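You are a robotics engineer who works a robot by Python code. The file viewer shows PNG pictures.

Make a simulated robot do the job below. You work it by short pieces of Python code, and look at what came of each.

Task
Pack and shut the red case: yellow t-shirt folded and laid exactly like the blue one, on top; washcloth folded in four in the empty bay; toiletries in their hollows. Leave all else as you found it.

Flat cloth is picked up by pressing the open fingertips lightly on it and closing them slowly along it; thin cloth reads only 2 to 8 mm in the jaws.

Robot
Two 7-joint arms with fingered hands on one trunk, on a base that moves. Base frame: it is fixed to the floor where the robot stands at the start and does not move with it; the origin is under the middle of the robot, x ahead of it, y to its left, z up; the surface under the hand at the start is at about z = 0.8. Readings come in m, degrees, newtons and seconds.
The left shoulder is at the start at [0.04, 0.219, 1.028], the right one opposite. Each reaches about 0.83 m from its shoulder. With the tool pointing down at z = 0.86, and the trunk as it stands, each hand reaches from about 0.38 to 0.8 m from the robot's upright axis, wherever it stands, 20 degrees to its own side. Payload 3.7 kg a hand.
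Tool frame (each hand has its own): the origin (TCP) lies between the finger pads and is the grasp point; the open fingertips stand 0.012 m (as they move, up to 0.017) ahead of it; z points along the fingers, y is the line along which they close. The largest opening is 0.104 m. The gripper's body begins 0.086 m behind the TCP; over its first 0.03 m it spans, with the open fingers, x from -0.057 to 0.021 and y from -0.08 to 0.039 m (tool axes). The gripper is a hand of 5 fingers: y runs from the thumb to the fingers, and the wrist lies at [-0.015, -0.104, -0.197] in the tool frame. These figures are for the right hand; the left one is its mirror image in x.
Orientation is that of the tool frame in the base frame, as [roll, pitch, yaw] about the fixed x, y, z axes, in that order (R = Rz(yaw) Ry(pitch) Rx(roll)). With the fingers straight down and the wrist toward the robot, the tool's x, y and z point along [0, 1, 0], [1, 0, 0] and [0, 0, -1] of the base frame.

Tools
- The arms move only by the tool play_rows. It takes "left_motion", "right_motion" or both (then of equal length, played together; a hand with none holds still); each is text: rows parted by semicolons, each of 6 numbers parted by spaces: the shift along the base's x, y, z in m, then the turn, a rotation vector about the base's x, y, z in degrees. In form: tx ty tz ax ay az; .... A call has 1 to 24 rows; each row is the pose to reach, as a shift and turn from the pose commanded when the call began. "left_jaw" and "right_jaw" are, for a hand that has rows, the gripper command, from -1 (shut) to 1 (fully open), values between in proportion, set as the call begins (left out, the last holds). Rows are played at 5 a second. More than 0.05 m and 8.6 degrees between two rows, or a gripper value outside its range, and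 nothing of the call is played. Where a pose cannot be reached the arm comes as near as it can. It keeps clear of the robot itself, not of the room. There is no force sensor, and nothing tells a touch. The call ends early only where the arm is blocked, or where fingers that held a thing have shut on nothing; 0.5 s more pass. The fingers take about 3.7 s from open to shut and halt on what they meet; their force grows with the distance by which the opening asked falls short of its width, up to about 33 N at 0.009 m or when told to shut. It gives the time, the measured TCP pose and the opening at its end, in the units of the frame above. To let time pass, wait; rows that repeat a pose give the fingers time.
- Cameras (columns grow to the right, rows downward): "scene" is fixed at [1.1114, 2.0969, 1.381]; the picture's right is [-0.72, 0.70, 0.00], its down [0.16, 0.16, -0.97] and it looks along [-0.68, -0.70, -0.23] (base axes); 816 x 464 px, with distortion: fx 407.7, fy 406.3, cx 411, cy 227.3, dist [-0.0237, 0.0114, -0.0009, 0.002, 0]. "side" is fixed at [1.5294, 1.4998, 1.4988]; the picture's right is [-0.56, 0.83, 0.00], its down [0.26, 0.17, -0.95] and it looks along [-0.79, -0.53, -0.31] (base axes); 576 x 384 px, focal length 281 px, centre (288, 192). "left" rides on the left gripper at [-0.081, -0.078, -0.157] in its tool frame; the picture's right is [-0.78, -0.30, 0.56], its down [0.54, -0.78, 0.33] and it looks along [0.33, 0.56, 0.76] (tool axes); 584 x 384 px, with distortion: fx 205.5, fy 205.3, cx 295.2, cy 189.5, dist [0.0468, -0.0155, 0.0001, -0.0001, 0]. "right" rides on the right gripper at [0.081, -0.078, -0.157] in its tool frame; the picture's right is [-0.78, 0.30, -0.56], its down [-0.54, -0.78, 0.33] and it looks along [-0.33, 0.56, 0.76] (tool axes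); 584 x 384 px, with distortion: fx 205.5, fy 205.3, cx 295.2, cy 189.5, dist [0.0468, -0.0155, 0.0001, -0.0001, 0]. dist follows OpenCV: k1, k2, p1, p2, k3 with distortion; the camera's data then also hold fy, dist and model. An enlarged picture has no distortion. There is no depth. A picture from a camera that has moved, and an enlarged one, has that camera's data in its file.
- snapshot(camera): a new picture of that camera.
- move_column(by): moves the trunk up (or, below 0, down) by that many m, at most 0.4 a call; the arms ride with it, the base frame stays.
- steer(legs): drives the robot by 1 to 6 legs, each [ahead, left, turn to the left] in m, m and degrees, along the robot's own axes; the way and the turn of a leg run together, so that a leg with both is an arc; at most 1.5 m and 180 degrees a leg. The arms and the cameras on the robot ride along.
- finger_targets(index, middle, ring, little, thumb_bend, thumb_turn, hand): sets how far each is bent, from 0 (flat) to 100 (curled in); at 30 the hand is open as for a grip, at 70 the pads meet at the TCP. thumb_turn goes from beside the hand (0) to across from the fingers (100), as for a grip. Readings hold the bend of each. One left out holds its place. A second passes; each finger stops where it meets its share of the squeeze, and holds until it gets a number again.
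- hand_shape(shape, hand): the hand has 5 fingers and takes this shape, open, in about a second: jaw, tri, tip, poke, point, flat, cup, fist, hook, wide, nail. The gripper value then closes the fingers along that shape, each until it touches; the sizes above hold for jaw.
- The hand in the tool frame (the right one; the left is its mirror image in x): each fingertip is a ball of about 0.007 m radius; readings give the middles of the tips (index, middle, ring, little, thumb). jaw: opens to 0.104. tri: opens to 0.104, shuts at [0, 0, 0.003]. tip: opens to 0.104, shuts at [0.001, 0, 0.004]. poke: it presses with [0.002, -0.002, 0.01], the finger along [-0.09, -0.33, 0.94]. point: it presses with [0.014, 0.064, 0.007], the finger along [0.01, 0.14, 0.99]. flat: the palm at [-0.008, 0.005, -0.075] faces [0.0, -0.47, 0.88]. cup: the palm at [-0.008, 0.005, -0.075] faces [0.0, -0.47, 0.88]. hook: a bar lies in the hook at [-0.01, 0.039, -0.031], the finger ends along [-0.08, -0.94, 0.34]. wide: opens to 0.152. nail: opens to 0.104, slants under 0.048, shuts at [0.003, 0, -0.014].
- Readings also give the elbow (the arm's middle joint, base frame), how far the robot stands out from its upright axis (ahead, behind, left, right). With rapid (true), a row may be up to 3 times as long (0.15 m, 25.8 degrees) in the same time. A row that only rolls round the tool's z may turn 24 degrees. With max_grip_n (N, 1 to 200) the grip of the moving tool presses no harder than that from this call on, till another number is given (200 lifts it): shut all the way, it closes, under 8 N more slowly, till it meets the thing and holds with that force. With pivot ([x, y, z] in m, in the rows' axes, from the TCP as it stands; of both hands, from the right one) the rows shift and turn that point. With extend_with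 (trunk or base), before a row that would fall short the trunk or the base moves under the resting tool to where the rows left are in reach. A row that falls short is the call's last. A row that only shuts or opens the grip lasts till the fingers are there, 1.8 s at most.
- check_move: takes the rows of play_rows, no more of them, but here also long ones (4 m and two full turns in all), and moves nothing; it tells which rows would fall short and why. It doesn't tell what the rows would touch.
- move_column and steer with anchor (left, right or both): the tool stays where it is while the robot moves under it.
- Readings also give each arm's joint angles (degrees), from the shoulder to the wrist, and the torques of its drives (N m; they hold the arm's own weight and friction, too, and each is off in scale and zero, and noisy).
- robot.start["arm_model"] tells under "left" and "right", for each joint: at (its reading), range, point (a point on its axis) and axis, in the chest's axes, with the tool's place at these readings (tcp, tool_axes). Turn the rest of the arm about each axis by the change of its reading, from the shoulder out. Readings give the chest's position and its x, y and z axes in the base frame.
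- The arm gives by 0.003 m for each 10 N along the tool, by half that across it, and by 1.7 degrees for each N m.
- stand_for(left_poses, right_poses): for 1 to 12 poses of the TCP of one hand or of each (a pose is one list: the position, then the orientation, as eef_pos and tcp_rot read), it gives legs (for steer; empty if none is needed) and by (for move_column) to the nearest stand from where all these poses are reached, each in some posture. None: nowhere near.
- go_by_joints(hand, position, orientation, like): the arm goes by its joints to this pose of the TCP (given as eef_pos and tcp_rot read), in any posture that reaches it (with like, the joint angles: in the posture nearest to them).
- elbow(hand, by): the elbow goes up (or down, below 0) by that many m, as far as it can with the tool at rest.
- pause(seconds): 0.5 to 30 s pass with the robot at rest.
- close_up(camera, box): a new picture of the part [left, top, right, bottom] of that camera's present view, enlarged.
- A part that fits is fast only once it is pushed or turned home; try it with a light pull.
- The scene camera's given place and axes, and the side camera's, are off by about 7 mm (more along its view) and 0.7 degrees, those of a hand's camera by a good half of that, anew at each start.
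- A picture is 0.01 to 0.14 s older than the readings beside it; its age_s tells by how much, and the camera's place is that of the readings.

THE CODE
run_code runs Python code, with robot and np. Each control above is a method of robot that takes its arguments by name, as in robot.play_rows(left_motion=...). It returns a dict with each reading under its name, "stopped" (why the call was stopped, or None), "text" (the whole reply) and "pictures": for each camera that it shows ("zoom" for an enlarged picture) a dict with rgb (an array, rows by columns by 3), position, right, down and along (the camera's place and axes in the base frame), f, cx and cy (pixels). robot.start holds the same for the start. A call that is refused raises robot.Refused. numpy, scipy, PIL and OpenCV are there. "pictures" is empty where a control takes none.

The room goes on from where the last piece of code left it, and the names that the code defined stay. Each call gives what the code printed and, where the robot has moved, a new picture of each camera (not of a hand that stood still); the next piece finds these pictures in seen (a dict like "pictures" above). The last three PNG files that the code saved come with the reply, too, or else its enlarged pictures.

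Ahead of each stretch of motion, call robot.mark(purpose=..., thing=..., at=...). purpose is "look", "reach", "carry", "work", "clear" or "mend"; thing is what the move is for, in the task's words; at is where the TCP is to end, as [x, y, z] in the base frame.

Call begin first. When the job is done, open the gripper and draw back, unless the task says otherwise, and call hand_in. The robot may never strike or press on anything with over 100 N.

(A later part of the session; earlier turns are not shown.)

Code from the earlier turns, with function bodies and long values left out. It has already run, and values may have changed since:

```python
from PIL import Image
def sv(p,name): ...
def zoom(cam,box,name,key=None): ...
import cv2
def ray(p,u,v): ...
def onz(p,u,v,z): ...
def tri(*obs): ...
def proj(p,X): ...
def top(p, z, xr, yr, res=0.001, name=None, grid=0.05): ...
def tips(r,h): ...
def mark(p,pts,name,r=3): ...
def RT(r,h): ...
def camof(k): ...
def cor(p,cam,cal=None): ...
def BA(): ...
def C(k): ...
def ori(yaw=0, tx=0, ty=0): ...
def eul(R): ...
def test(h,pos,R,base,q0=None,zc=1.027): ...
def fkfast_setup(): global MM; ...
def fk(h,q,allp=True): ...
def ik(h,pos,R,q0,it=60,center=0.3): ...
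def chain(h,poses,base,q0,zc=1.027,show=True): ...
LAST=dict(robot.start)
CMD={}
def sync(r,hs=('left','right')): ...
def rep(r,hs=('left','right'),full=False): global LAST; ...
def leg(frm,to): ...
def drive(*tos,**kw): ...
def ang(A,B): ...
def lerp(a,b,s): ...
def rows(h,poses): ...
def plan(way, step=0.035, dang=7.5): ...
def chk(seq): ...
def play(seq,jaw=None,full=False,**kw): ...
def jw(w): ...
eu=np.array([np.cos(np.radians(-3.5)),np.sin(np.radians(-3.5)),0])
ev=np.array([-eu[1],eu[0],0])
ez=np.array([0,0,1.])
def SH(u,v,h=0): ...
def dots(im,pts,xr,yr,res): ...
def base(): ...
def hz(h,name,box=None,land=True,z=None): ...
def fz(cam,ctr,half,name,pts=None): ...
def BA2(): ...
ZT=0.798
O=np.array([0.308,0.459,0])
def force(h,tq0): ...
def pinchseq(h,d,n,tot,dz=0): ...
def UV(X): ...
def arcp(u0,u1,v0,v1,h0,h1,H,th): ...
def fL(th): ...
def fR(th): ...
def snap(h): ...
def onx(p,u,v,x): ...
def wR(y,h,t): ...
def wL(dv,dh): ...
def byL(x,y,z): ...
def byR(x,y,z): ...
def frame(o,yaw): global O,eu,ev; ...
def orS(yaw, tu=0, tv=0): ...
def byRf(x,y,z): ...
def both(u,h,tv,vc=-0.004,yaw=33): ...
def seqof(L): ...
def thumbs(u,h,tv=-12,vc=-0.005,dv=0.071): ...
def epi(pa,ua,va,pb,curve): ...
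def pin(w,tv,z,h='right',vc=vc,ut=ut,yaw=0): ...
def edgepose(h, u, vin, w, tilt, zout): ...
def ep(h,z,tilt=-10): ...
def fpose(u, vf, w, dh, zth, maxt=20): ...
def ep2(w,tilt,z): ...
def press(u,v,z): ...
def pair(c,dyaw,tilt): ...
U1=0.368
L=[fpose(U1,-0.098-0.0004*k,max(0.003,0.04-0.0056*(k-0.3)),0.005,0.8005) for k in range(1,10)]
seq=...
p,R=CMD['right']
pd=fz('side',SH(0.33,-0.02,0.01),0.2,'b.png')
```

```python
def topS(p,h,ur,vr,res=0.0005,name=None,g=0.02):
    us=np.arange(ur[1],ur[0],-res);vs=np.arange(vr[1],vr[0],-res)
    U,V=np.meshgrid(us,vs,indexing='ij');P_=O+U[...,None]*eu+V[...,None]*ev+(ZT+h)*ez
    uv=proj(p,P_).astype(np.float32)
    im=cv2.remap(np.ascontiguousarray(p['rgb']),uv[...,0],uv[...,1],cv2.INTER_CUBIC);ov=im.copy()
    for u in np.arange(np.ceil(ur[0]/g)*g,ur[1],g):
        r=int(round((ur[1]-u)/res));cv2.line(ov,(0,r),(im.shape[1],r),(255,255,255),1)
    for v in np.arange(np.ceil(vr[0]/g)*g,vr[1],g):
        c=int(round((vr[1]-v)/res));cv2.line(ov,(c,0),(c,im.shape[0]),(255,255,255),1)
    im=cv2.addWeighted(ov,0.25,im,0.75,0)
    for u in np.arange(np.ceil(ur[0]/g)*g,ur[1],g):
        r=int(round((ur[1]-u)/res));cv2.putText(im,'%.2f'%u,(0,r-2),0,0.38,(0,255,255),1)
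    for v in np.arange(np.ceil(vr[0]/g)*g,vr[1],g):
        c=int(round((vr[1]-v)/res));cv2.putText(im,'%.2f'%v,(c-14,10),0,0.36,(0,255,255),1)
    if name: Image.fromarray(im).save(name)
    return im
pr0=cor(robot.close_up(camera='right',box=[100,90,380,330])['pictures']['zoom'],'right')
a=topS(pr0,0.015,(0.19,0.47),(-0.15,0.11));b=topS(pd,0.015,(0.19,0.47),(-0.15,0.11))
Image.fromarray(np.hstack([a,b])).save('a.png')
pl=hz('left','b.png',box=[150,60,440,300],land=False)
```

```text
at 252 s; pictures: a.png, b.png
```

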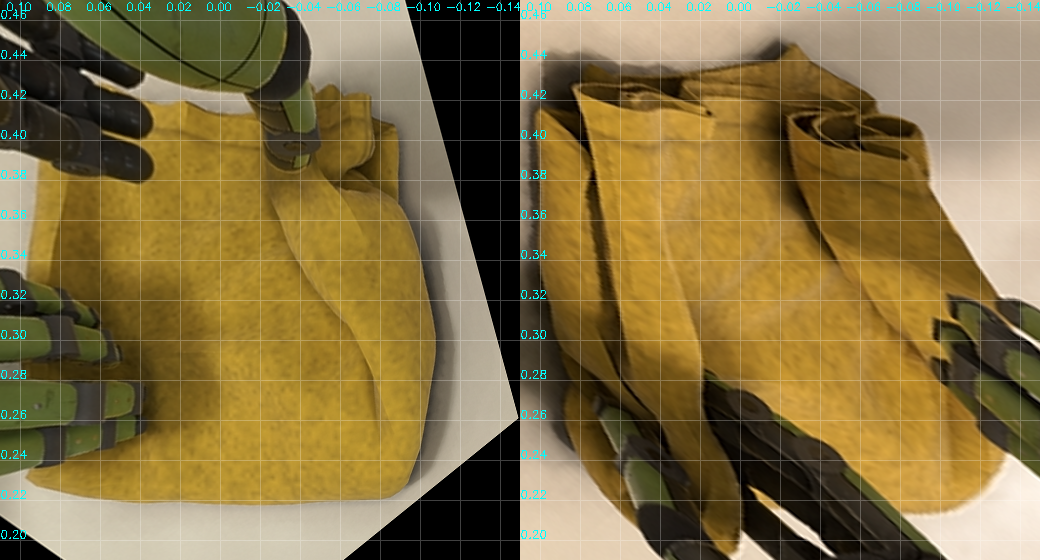

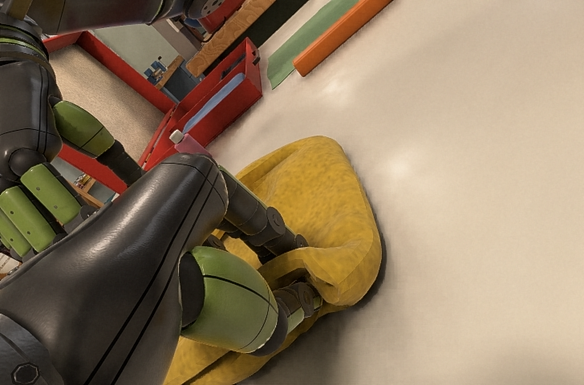

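```python
u2=0.358;vin=-0.046
T0=edgepose('right',u2,vin,0.036,-14,0.8125)
robot.mark(purpose='mend',thing='yellow t-shirt',at=[float(x) for x in T0[0]])
s=plan({'right':[(T0[0]+0.02*ez,T0[1]),T0]},step=[0.025,0.012]);play(s,jaw={'right':jw(0.036)})
n=7
s={'right':[edgepose('right',u2,vin,max(0,0.036-0.0056*(k+0.6)),-14-14*min(1,(k+1)/n),0.8125) for k in range(n+2)]}
play(s,jaw={'right':-1})
s=plan({'right':[(SH(u2,-0.048,0.046),orS(90,0))]},step=0.01);play(s)
pr=hz('right','a.png',box=[150,90,440,330],land=False)
pd=fz('side',SH(0.33,-0.02,0.01),0.2,'b.png')
ps=fz('scene',SH(0.33,-0.02,0.01),0.2,'c.png')
```

```text
t 253.8 stopped None base [0.1082, 0.448, 12.4] chest [0.1092, 0.448, 1.0288]
  right [0.6049 0.4684 0.8223] d [-0.6  1.4  0.3] da 0.2 w 0.0351 q [82, 33, -77, 92, 89, -77, -12] tq [14.21, -0.03, 7.83, 1.24, 0.38, 0.32, -0.09]
t 256.8 stopped None base [0.1082, 0.448, 12.4] chest [0.1093, 0.4481, 1.029]
  right [0.6029 0.4515 0.8193] d [-0.3  1.6  0.3] da 0.2 w 0.0 q [86, 27, -82, 87, 88, -88, -11] tq [14.81, -0.05, 7.25, 0.28, 0.18, -0.02, -0.12]
t 258.3 stopped None base [0.1082, 0.448, 12.4] chest [0.1089, 0.4472, 1.0299]
  right [0.601  0.4405 0.8442] d [-0.9  0.6  0.2] da 0.4 w 0.0 q [77, 46, -70, 101, 94, -66, -18] tq [13.37, 0.7, 8.4, 1.15, 0.6, 0.44, -0.13]
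at 259 s; pictures: scene, right, side, a.png, b.png, c.png
```

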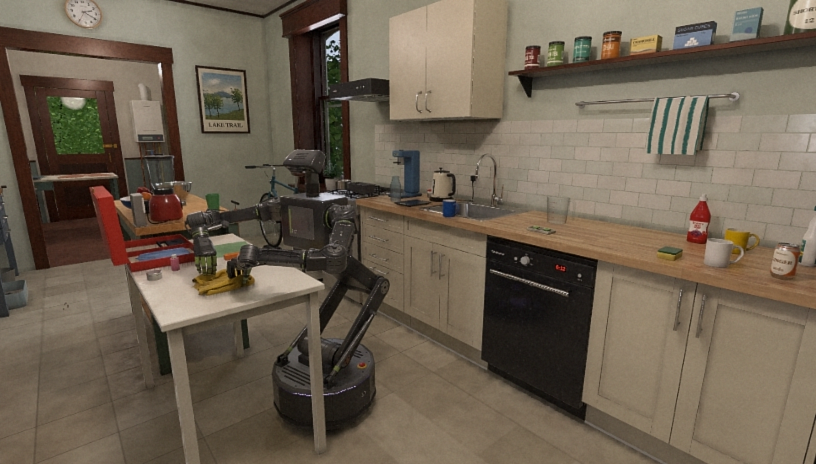

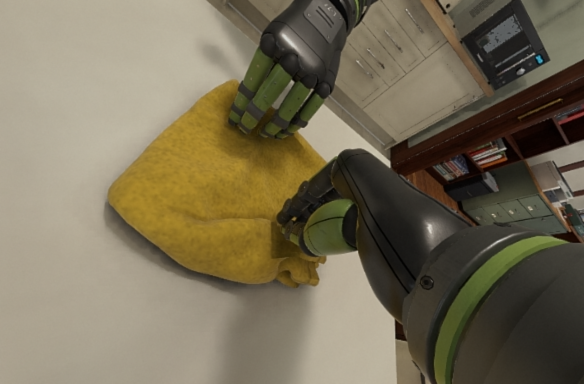

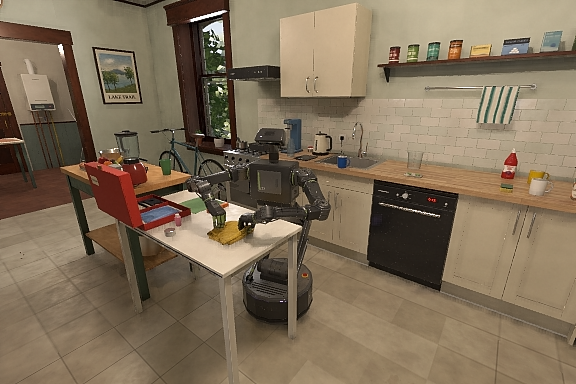

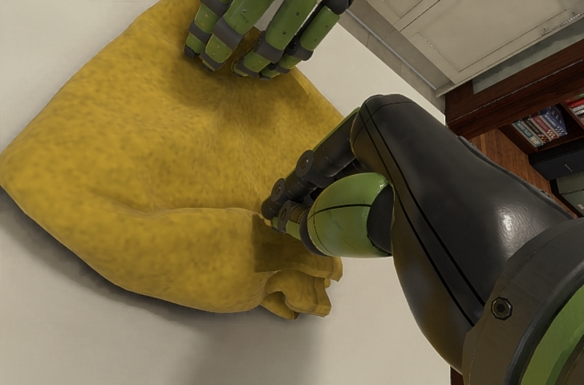

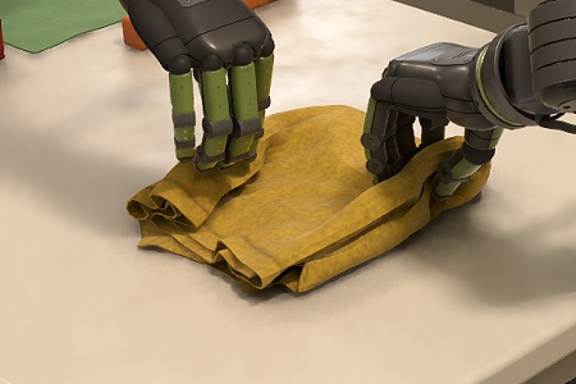

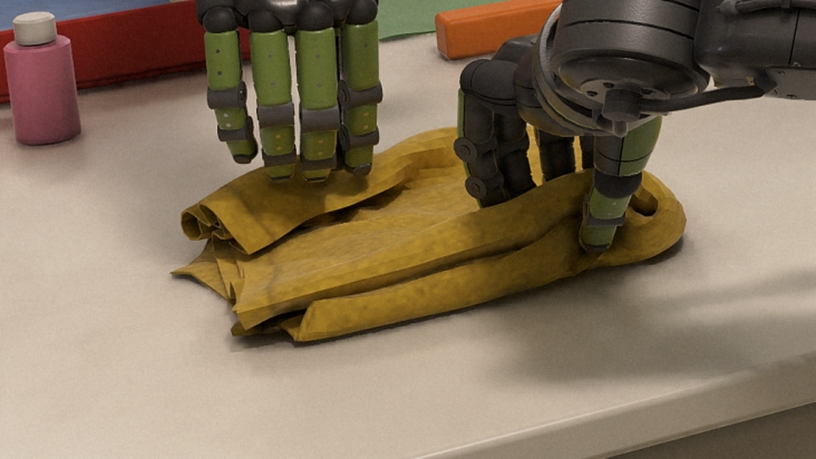

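```python
pd=fz('side',SH(0.39,-0.04,0.015),0.09,'b.png')
ps=fz('scene',SH(0.39,-0.04,0.015),0.09,'c.png')
pr=hz('right','a.png',box=[230,190,350,300],land=False)
```

```text
at 259 s; pictures: b.png, c.png, a.png
```

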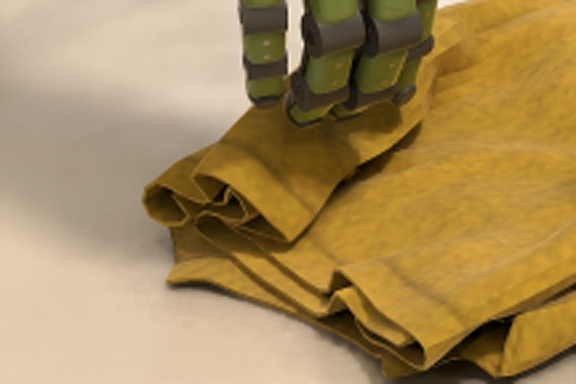

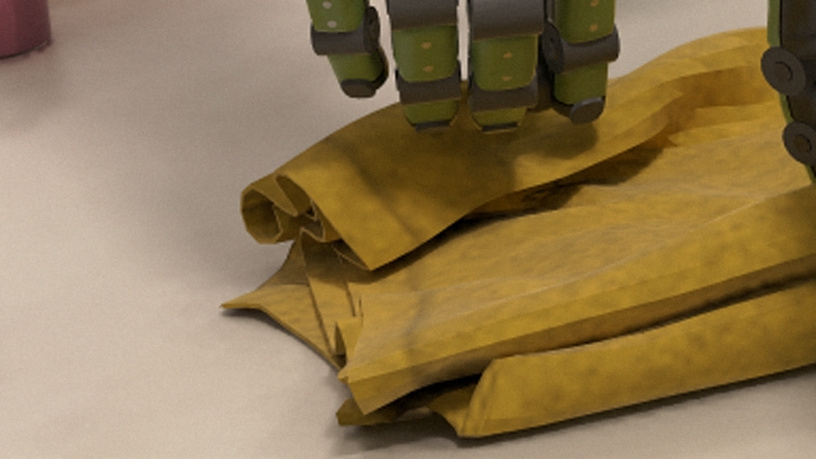

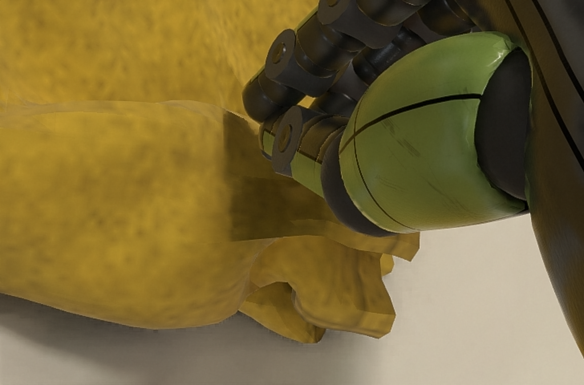

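```python
for nm,a,b in [('crest',(293,241),(371,268)),('top',(200,172),(282,174)),('outer',(146,203),(243,203)),('valley',(198,215),(302,232)),('collar',(168,283),(220,306)),('leftflap',(333,272),(362,290))]:
    X,res=tri((pd,*a),(ps,*b));print(nm,UV(X).round(4),res)
a=topS(cor(robot.close_up(camera='right',box=[100,90,380,330])['pictures']['zoom'],'right'),0.02,(0.19,0.47),(-0.15,0.11),name='a.png')
print([UV(x).round(3) for x in tips(LAST,'right')])
```

```text
crest [ 0.4031 -0.0236  0.013 ] [0.0, 0.0]
top [ 0.4167 -0.0527  0.0331] [0.0002, 0.0002]
outer [ 0.4241 -0.0742  0.0189] [0.0011, 0.0011]
valley [ 0.4124 -0.0634  0.0126] [0.0002, 0.0002]
collar [ 0.435  -0.0482  0.002 ] [0.0002, 0.0002]
leftflap [0.4112 0.0106 0.0183] [0.0012, 0.0012]
[array([ 0.349, -0.046,  0.042]), array([ 0.368, -0.047,  0.043]), array([ 0.384, -0.047,  0.045]), array([ 0.4  , -0.047,  0.058]), array([ 0.359, -0.047,  0.044])]
at 259 s; pictures: a.png
```

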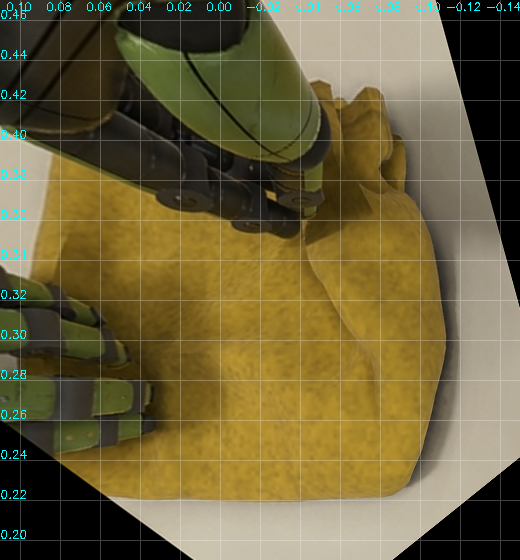

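```python
u2=0.380;vin=-0.054;w0=0.04
T0=edgepose('right',u2,vin,w0,-16,0.8095)
robot.mark(purpose='mend',thing='yellow t-shirt',at=[float(x) for x in T0[0]])
Th=(T0[0]+0.026*ez,T0[1])
s={'right':[lerp(CMD['right'],Th,(k+1)/7) for k in range(7)]+[lerp(Th,T0,(k+1)/3) for k in range(3)]}
play(s,jaw={'right':jw(w0)})
n=8
s={'right':[edgepose('right',u2,vin,max(0,w0-0.0056*(k+0.6)),-16-14*min(1,(k+1)/n),0.8095) for k in range(n+2)]}
play(s,jaw={'right':-1})
s=plan({'right':[(SH(u2-0.003,-0.044,0.048),orS(90,0))]},step=0.01);play(s)
pr=hz('right','a.png',box=[150,90,440,330],land=False)
pd=fz('side',SH(0.36,-0.02,0.02),0.14,'b.png')
ps=fz('scene',SH(0.36,-0.02,0.02),0.14,'c.png')
```

```text
t 261.5 stopped None base [0.1082, 0.448, 12.4] chest [0.1093, 0.4478, 1.03]
  right [0.6258 0.4591 0.821 ] d [-0.7  1.1  0.6] da 0.3 w 0.0416 q [83, 32, -77, 87, 89, -78, -16] tq [15.48, 0.25, 8.32, 0.8, 0.4, 0.38, -0.01]
t 264.1 stopped None base [0.1082, 0.448, 12.4] chest [0.1093, 0.448, 1.03]
  right [0.6231 0.4406 0.8168] d [-0.9  1.5  0.6] da 0.3 w 0.0 q [86, 26, -82, 81, 88, -89, -16] tq [14.7, 0.48, 6.99, 0.63, 0.31, -0.05, -0.17]
t 265.5 stopped None base [0.1082, 0.448, 12.4] chest [0.1091, 0.4474, 1.03]
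  right [0.6208 0.4421 0.846 ] d [-0.5  0.7 -0. ] da 0.4 w 0.0 q [77, 44, -70, 96, 95, -67, -22] tq [13.84, 0.36, 7.7, 0.6, 0.7, 0.48, -0.14]
at 266 s; pictures: scene, right, side, a.png, b.png, c.png
```

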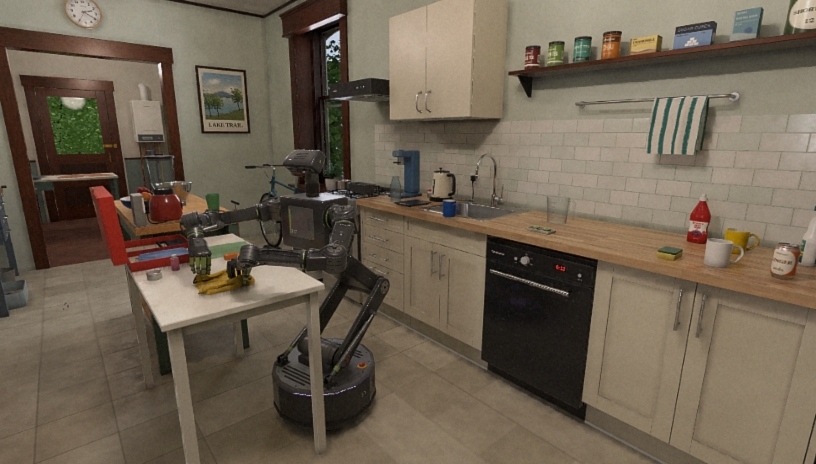

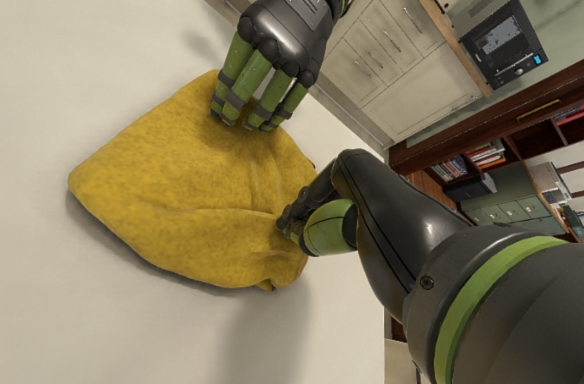

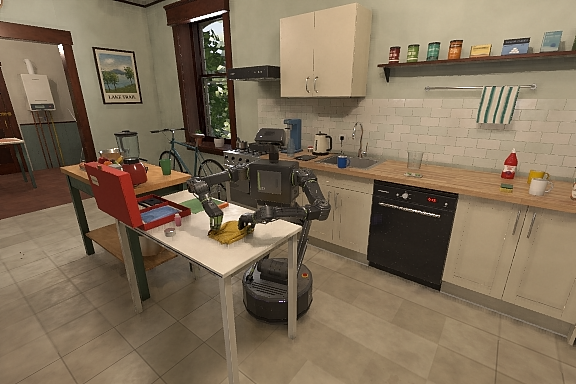

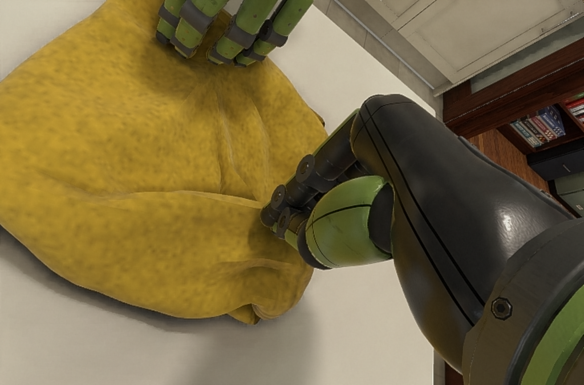

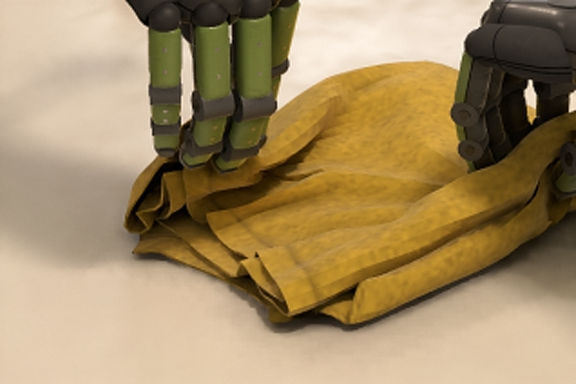

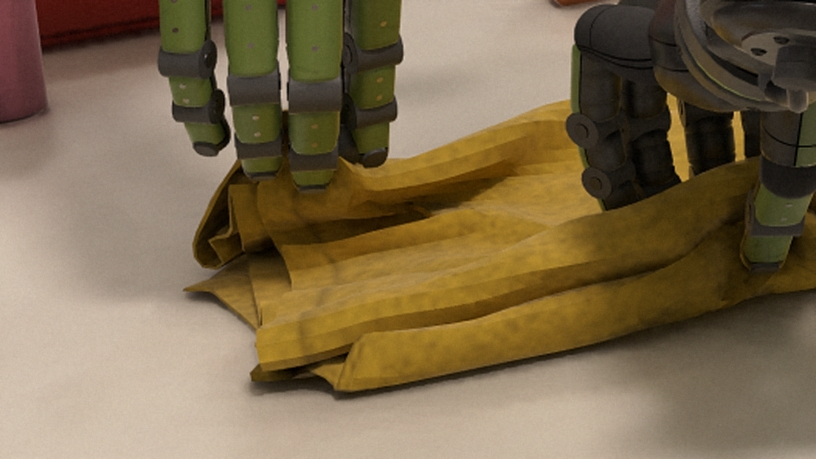

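```python
T=(SH(0.372,-0.02,0.078),orS(90,8))
robot.mark(purpose='mend',thing='yellow t-shirt',at=[float(x) for x in T[0]])
s=plan({'right':[T]},step=0.008);play(s)
pr=hz('right','a.png',box=[120,90,410,330],land=False)
pd=fz('side',SH(0.36,-0.02,0.03),0.14,'b.png')
ps=fz('scene',SH(0.36,-0.02,0.03),0.14,'c.png')
```

```text
t 267.0 stopped None base [0.1082, 0.448, 12.4] chest [0.1091, 0.4477, 1.03]
  right [0.6193 0.4664 0.876 ] d [-0.2  0.5  0. ] da 0.1 w 0.0 q [77, 44, -66, 97, 97, -63, -21] tq [14.3, 0.22, 7.98, 1.03, 0.72, 0.57, -0.14]
at 267 s; pictures: scene, right, side, a.png, b.png, c.png
```

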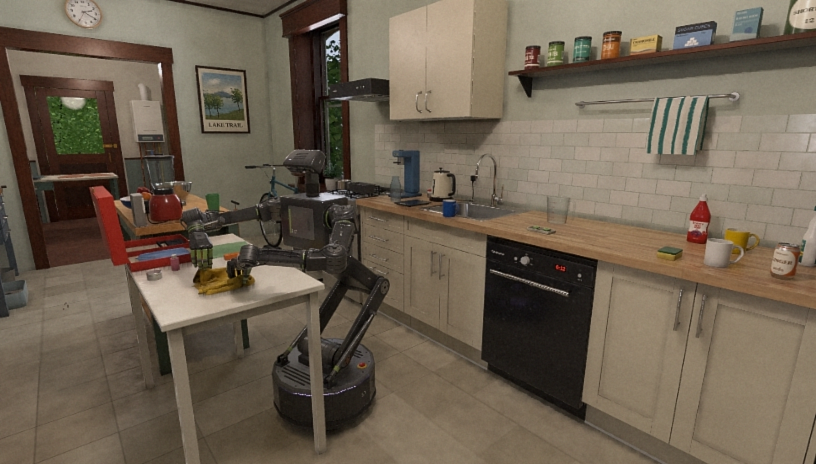

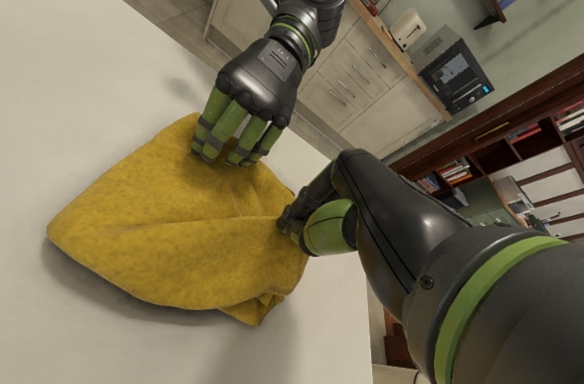

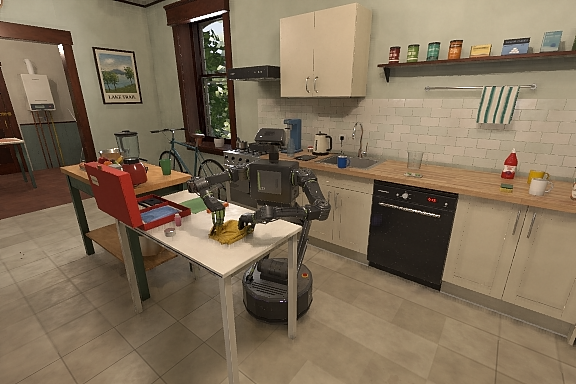

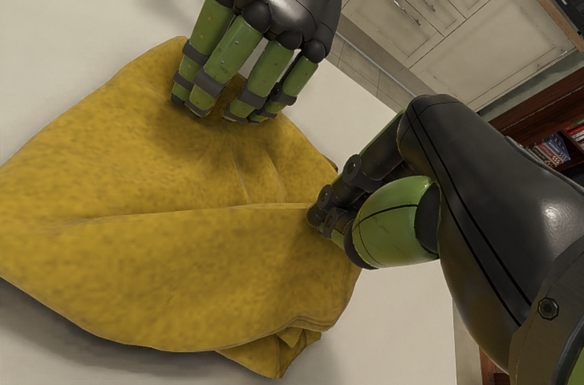

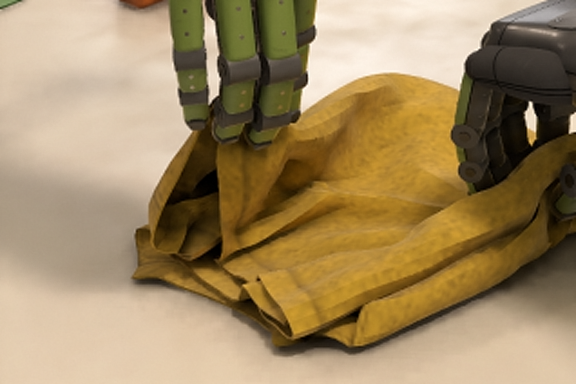

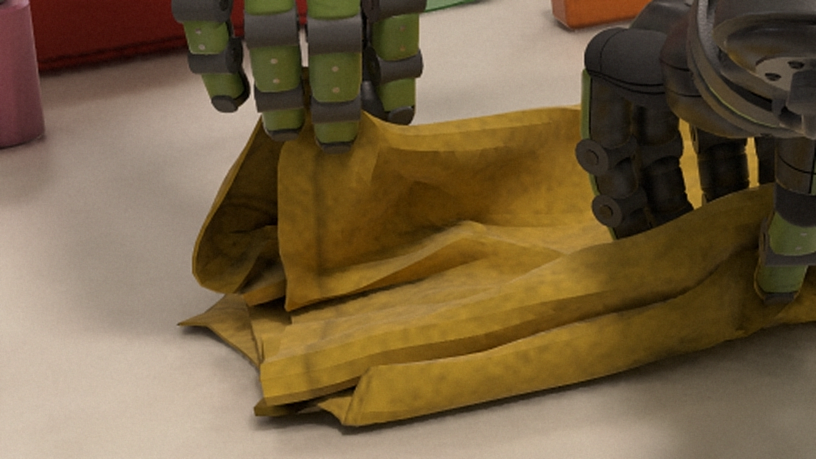

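```python
T=(SH(0.38,-0.080,0.028),orS(90,34))
robot.mark(purpose='work',thing='yellow t-shirt',at=[float(x) for x in T[0]])
s=plan({'right':[(SH(0.375,-0.04,0.064),orS(90,16)),(SH(0.378,-0.062,0.046),orS(90,26)),T]},step=0.008);print(chk(s));play(s)
pr=hz('right','a.png',box=[120,90,410,330],land=False)
pd=fz('side',SH(0.36,-0.02,0.02),0.14,'b.png')
ps=fz('scene',SH(0.36,-0.02,0.02),0.14,'c.png')
```

```text
every row is in reach
right fingertips at the last pose, as now bent (base frame): [[0.613, 0.407, 0.824], [0.633, 0.412, 0.824], [0.647, 0.403, 0.827], [0.661, 0.396, 0.838], [0.621, 0.405, 0.825]]
{'stopped': None, 'text': 'every row is in reach\nright fingertips at the last pose, as now bent (base frame): [[0.613, 0.407, 0.824], [0.633, 0.412, 0.824], [0.647, 0.403, 0.827], [0.661, 0.396, 0.838], [0.621, 0.405, 0.825]]', 'every row is in reach': '', 'right fingertips at the last pose, as now bent (base frame)': [[0.613, 0.407, 0.824], [0.633, 0.412, 0.824], [0.647, 0.403, 0.827], [0.661, 0.396, 0.838], [0.621, 0.405, 0.825]], 'pictures': {}}
t 270.5 stopped None base [0.1082, 0.448, 12.4] chest [0.1088, 0.4472, 1.0304]
  right [0.6189 0.4067 0.8258] d [-0.7  1.4 -0.2] da 0.1 w 0.0 q [46, 58, -49, 99, 125, -44, -61] tq [10.75, 4.12, 7.66, 2.43, 0.93, 0.41, -0.08]
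at 271 s; pictures: scene, right, side, a.png, b.png, c.png
```

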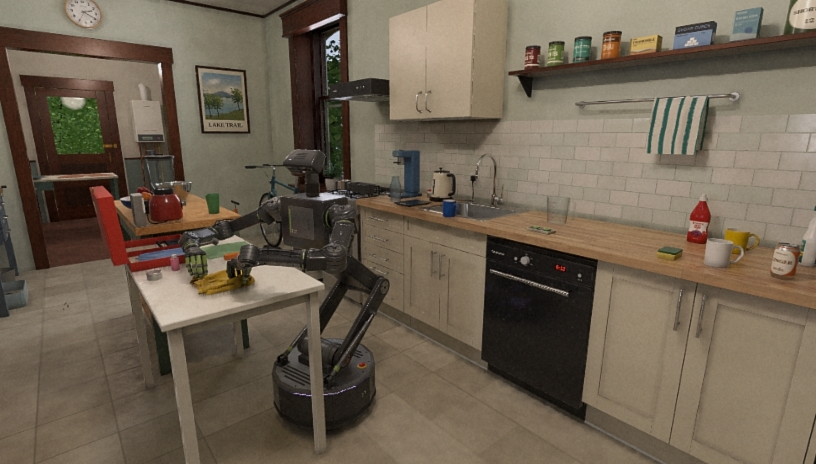

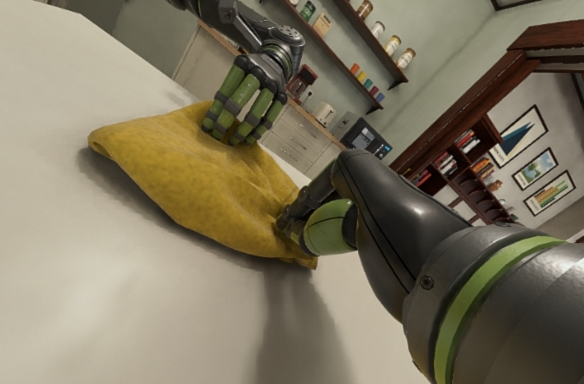

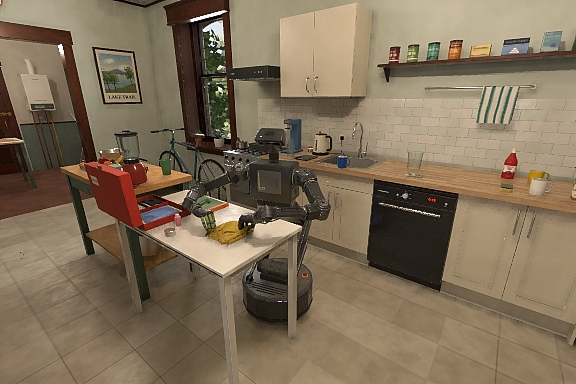

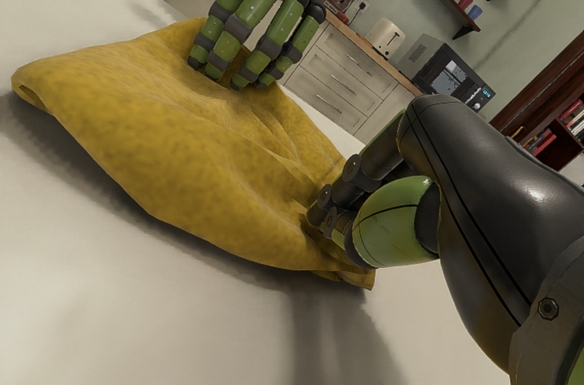

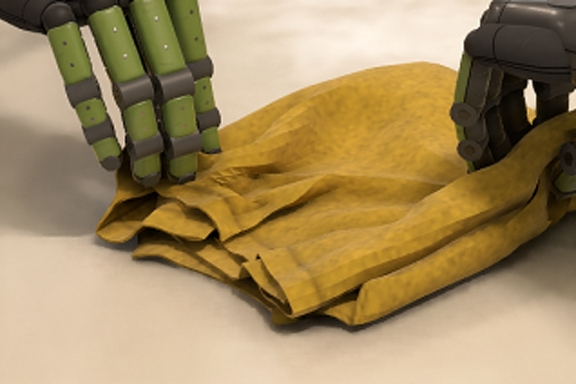

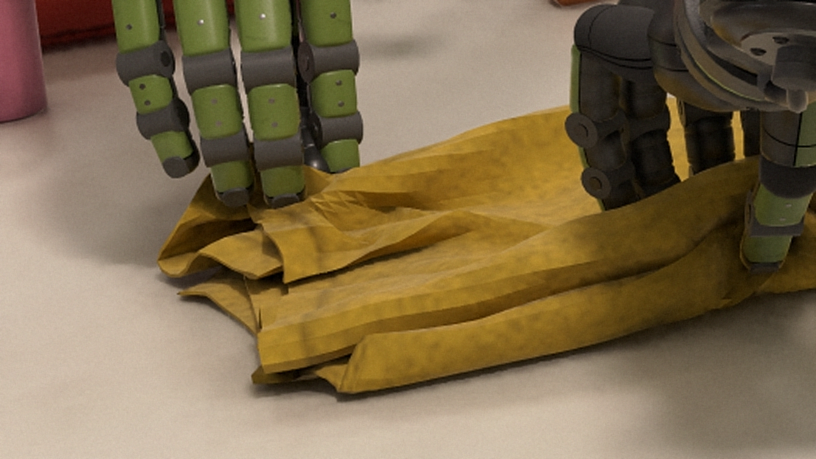

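```python
pd=fz('side',SH(0.40,-0.05,0.015),0.08,'b.png')
ps=fz('scene',SH(0.40,-0.05,0.015),0.08,'c.png')
a=topS(cor(robot.close_up(camera='right',box=[60,90,380,330])['pictures']['zoom'],'right'),0.008,(0.19,0.47),(-0.15,0.11),name='a.png')
```

```text
at 271 s; pictures: b.png, c.png, a.png
```

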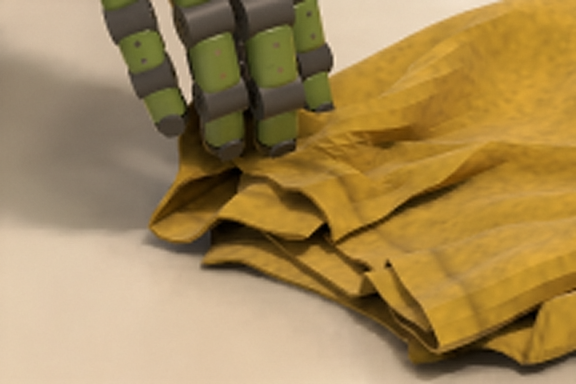

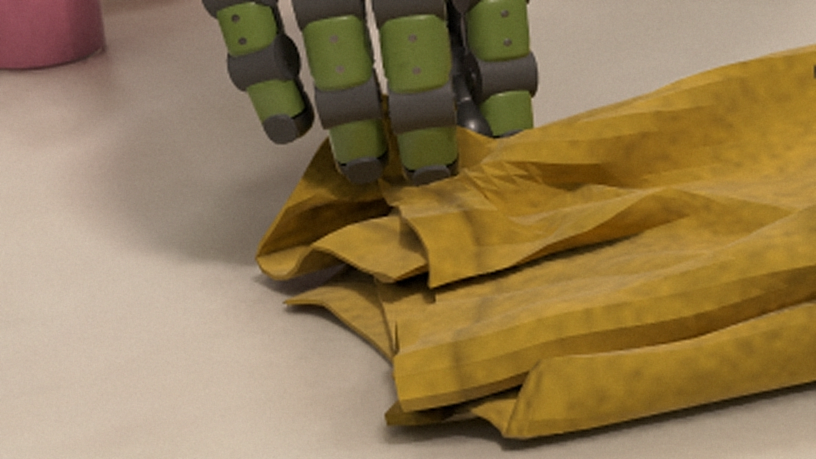

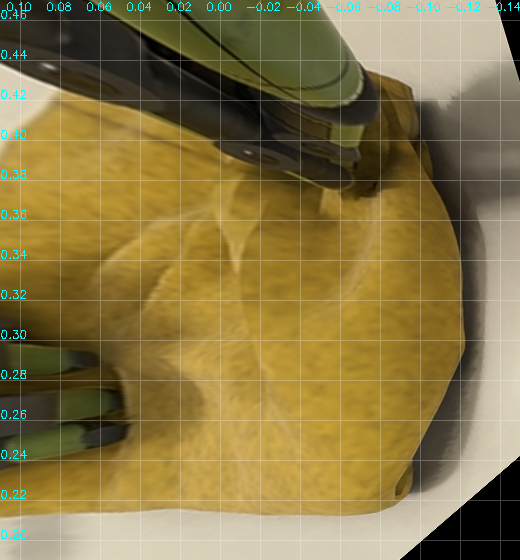

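```python
T=(SH(0.38,-0.062,0.03),orS(90,24))
robot.mark(purpose='work',thing='yellow t-shirt',at=[float(x) for x in T[0]])
s=plan({'right':[T]},step=0.006);play(s)
T2=(SH(0.375,-0.05,0.085),orS(90,10))
robot.mark(purpose='clear',thing='yellow t-shirt',at=[float(x) for x in T2[0]])
s={'right':[(SH(0.38,-0.062+0.003*(k+1),0.03+0.001*(k+1)),orS(90,24)) for k in range(4)]}
CMD0=CMD['right'];a=s['right'][-1]
s['right']+=[lerp(a,T2,(k+1)/4) for k in range(4)]
play(s,jaw={'right':jw(0.036)})
pr=hz('right','a.png',box=[120,90,410,330],land=False)
pd=fz('side',SH(0.36,-0.02,0.02),0.14,'b.png')
a=topS(cor(robot.close_up(camera='right',box=[100,90,380,330])['pictures']['zoom'],'right'),0.012,(0.19,0.47),(-0.15,0.11),name='c.png')
```

```text
t 272.4 stopped None base [0.1082, 0.448, 12.4] chest [0.109, 0.4473, 1.0304]
  right [0.6216 0.4247 0.8282] d [-0.3  1.5  0.2] da 0.1 w 0.0 q [57, 55, -57, 100, 111, -48, -44] tq [11.33, 2.83, 7.39, 1.69, 0.95, 0.52, -0.19]
t 274.5 stopped None base [0.1082, 0.448, 12.4] chest [0.1091, 0.4477, 1.0302]
  right [0.6183 0.4376 0.8839] d [-0.2  1.9  0.9] da 0.2 w 0.0351 q [76, 49, -64, 99, 101, -62, -25] tq [11.89, 0.95, 8.29, 1.1, 0.68, 0.68, -0.08]
at 274 s; pictures: scene, right, side, a.png, b.png, c.png
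```

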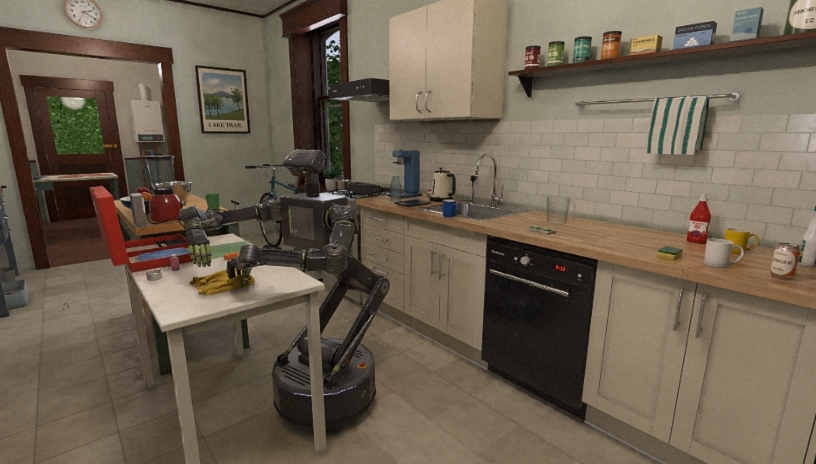

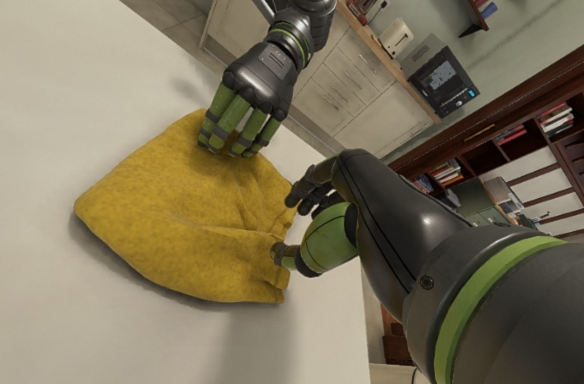

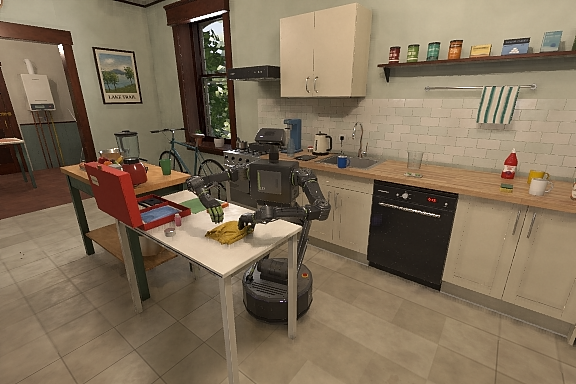

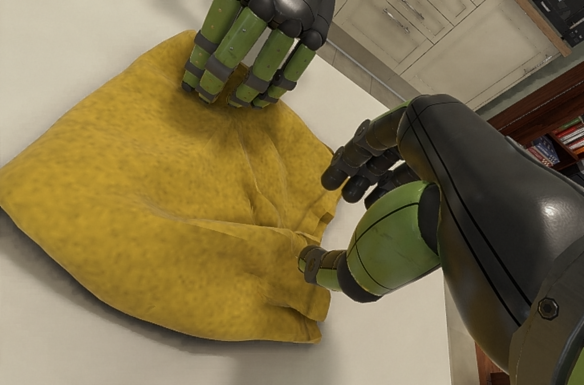

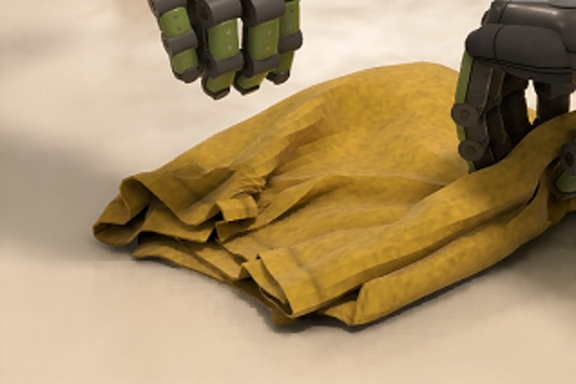

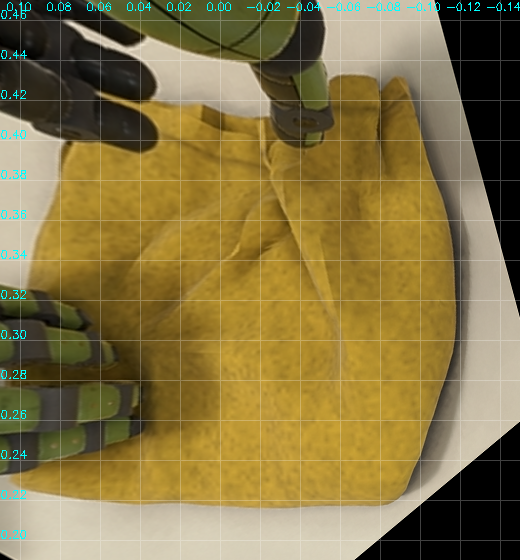

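```python
import json
q0=np.array(LAST['right_joint angles']);b0=LAST['robot x, y, heading']
vc_=-0.003
ps_=[(SH(0.33,-0.03,0.1),orS(120,0,-5)),(SH(0.28,-0.01,0.08),orS(150,0,-10)),(SH(0.235,vc_,0.05),orS(180,0,-14)),(SH(0.235,vc_,0.018),orS(180,0,-14)),(SH(0.243,vc_,0.016),orS(180,0,-30)),
(SH(0.26,vc_,0.08),orS(180,0,-20)),(SH(0.32,vc_,0.17),orS(180,0,-10)),(SH(0.38,vc_,0.24),orS(180,0,0)),(SH(0.36,vc_,0.29),orS(150)),(SH(0.36,vc_,0.29),orS(120)),(SH(0.36,vc_,0.29),orS(90)),(SH(0.36,vc_,0.29),orS(60)),(SH(0.36,vc_,0.29),orS(30)),(SH(0.36,vc_,0.29),orS(0))]
o=chain('right',ps_,b0,q0)
print()
o=chain('right',ps_,(0.108,0.448,12.4),q0,zc=1.12)
```

```text
right [0.58 0.46 0.9 ] err 0.000 0.0 marg 38 [ 89.  39. -75.  95. 112. -77. -45.] elb [0.49 0.12 1.03]
  right [0.53 0.49 0.88] err 0.000 0.0 marg 34 [ 95.  30. -86.  95. 119. -80. -67.] elb [0.5  0.16 1.05]
  right [0.49 0.5  0.85] err 0.000 0.0 marg 30 [101.  20. -97.  96. 123. -84. -87.] elb [0.51 0.22 1.08]
  right [0.49 0.5  0.82] err 0.000 0.0 marg 33 [ 98.  20. -99.  97. 120. -81. -88.] elb [0.51 0.22 1.07]
  right [0.49 0.5  0.81] err 0.000 0.0 marg 38 [ 103.   18. -102.  106.  106.  -77.  -76.] elb [0.51 0.23 1.09]
  right [0.51 0.5  0.88] err 0.000 0.0 marg 30 [108.  20. -99.  95. 123. -85. -88.] elb [0.5  0.22 1.12]
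  right [0.57 0.49 0.97] err 0.000 0.0 marg 12 [ 114.   14. -102.   66.  140. -103. -106.] elb [0.49 0.25 1.15]
  right [0.63 0.48 1.04] err 0.073 24.2 marg 0 [ 111.  -10. -103.    2.  139. -115. -129.] elb [0.46 0.37 1.14]
  right [0.61 0.48 1.09] err 0.150 32.1 marg 0 [ 115.  -23.  -94.    2.  130. -115. -122.] elb [0.42 0.44 1.14]
  right [0.61 0.48 1.09] err 0.156 61.0 marg 0 [ 109.  -23.  -98.    2.  125. -115. -127.] elb [0.43 0.44 1.12]
  right [0.61 0.48 1.09] err 0.229 102.9 marg 0 [  98.  -23. -101.    2.  122. -115. -144.] elb [0.44 0.44 1.06]
  right [0.61 0.48 1.09] err 0.432 154.2 marg 0 [  72.  -23. -103.    2.  120. -115. -172.] elb [0.43 0.44 0.93]
  right [0.61 0.48 1.09] err 0.223 173.5 marg 0 [  91.  -23.  -17.    2.  164. -115. -172.] elb [0.45 0.43 1.05]
  right [0.61 0.48 1.09] err 0.157 160.1 marg 0 [ 109.   -5.  -40.    2.  129. -115. -172.] elb [0.47 0.35 1.15]

  right [0.58 0.46 0.9 ] err 0.000 0.0 marg 44 [ 77.  40. -75.  96. 103. -70. -49.] elb [0.48 0.11 1.07]
  right [0.53 0.49 0.88] err 0.000 0.0 marg 39 [ 83.  31. -86.  96. 108. -75. -70.] elb [0.5  0.16 1.09]
  right [0.49 0.5  0.85] err 0.000 0.0 marg 35 [ 89.  20. -98.  96. 111. -80. -88.] elb [0.51 0.22 1.11]
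  right [0.49 0.5  0.82] err 0.000 0.0 marg 37 [  86.   19. -101.   94.  108.  -77.  -89.] elb [0.51 0.22 1.09]
  right [0.49 0.5  0.81] err 0.000 0.0 marg 40 [  88.   18. -104.  104.   92.  -75.  -75.] elb [0.51 0.23 1.11]
  right [0.51 0.5  0.88] err 0.000 0.0 marg 35 [  95.   20. -101.   96.  111.  -80.  -87.] elb [0.51 0.22 1.14]
  right [0.57 0.49 0.97] err 0.000 0.0 marg 20 [ 104.   17. -102.   73.  131.  -94. -106.] elb [0.51 0.23 1.19]
  right [0.63 0.48 1.04] err 0.018 4.6 marg 0 [ 106.    1. -111.   28.  145. -115. -126.] elb [0.49 0.32 1.2 ]
  right [0.61 0.48 1.09] err 0.000 0.0 marg 12 [ 107.   17.  -91.   53.  139. -103.  -85.] elb [0.5  0.23 1.21]
  right [0.61 0.48 1.09] err 0.000 0.0 marg 30 [105.  29. -83.  72. 128. -85. -52.] elb [0.5  0.17 1.2 ]
  right [0.61 0.48 1.09] err 0.000 0.0 marg 45 [108.  36. -85.  88. 114. -70. -16.] elb [0.48 0.13 1.2 ]
  right [0.61 0.48 1.09] err 0.000 0.0 marg 44 [114.  38. -91. 100.  96. -66.  25.] elb [0.47 0.12 1.23]
  right [0.61 0.48 1.09] err 0.000 0.0 marg 39 [120.  32. -97. 104.  84. -76.  64.] elb [0.47 0.14 1.26]
  right [0.61 0.48 1.09] err 0.000 0.0 marg 29 [ 129.   22. -107.  100.   88.  -85.   94.] elb [0.45 0.2  1.3 ]
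at 274 s; pictures: none, as the robot has not moved
```

```python
def cpose(uin,v,w,tilt,zout):
    R=orS(180,0,tilt);d=w+0.0145
    o=np.array([0,d/2,0.0035]);i=o*[1,-1,1]
    T=SH(uin,v,0)-R@i;T[2]=zout-(R@o)[2];return (T,R)
print([UV(x).round(3) for x in tips(LAST,'left')])
Lp=(np.array([0.44,0.68,0.93]),ori(-50,0,0))
robot.mark(purpose='clear',thing='yellow t-shirt',at=[float(x) for x in Lp[0]])
n=8
s={'left':[edgepose('left',0.261,0.049,min(0.046,0.0056*(k+0.4)),-22+10*(k+1)/n,0.8165) for k in range(n+1)]}
s['left'][0]=lerp(CMD['left'],s['left'][0],0.6)
play(s,jaw={'left':jw(0.046)})
L1=(CMD['left'][0]+0.045*ez+0.01*ev,orS(-90,-6))
Rh=cpose(0.252,0.0,0.046,-14,0.86)
robot.mark(purpose='reach',thing='yellow t-shirt',at=[float(x) for x in Rh[0]])
s=plan({'left':[L1,(np.array([0.48,0.64,0.915]),ori(-75)),Lp],'right':[(SH(0.36,-0.05,0.095),orS(105,8)),(SH(0.29,-0.035,0.09),orS(145,0,-6)),Rh]},step=0.03)
chk(s);play(s,jaw={'right':jw(0.046)})
pr=hz('right','a.png',box=[150,90,440,330])
pd=fz('side',SH(0.3,0,0.02),0.17,'b.png')
a=topS(cor(robot.close_up(camera='right',box=[130,60,460,330])['pictures']['zoom'],'right'),0.012,(0.16,0.47),(-0.15,0.13),name='c.png')
```

```text
[array([0.255, 0.048, 0.028]), array([0.27 , 0.048, 0.026]), array([0.289, 0.058, 0.03 ]), array([0.304, 0.058, 0.042]), array([0.261, 0.065, 0.023])]
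t 277.2 stopped None base [0.1082, 0.448, 12.4] chest [0.1092, 0.4475, 1.0289]
  left [0.5222 0.5796 0.825 ] d [-0.2  0.7 -0.6] da 0.3 w 0.0467 q [78, 36, -77, 91, 121, -70, -62] tq [14.55, -1.33, 7.93, 1.33, 0.68, 0.55, -0.05]
every row is in reach
left fingertips at the last pose, as now bent (base frame): [[0.455, 0.654, 0.925], [0.468, 0.665, 0.925], [0.481, 0.676, 0.929], [0.494, 0.684, 0.941], [0.42, 0.704, 0.926]]
right fingertips at the last pose, as now bent (base frame): [[0.449, 0.504, 0.861], [0.451, 0.521, 0.861], [0.451, 0.538, 0.865], [0.449, 0.553, 0.876], [0.498, 0.503, 0.875]]
t 281.2 stopped None base [0.1082, 0.448, 12.4] chest [0.1082, 0.449, 1.0287]
  left [0.4395 0.6809 0.9295] d [-0.5  0.9 -0.5] da 0.3 w 0.0467 q [98, 65, -77, 125, 104, -67, 0] tq [9.97, -2.84, 7.2, -0.72, 0.03, 0.83, -0.04]
  right [0.4727 0.5066 0.8715] d [-0.5  1.3  0.8] da 0.2 w 0.0437 q [85, 18, -73, 97, 110, -102, -76] tq [13.63, -0.11, 7.56, 0.77, 0.88, 0.0, -0.02]
at 281 s; pictures: scene, right, left, side, a.png, b.png, c.png
```

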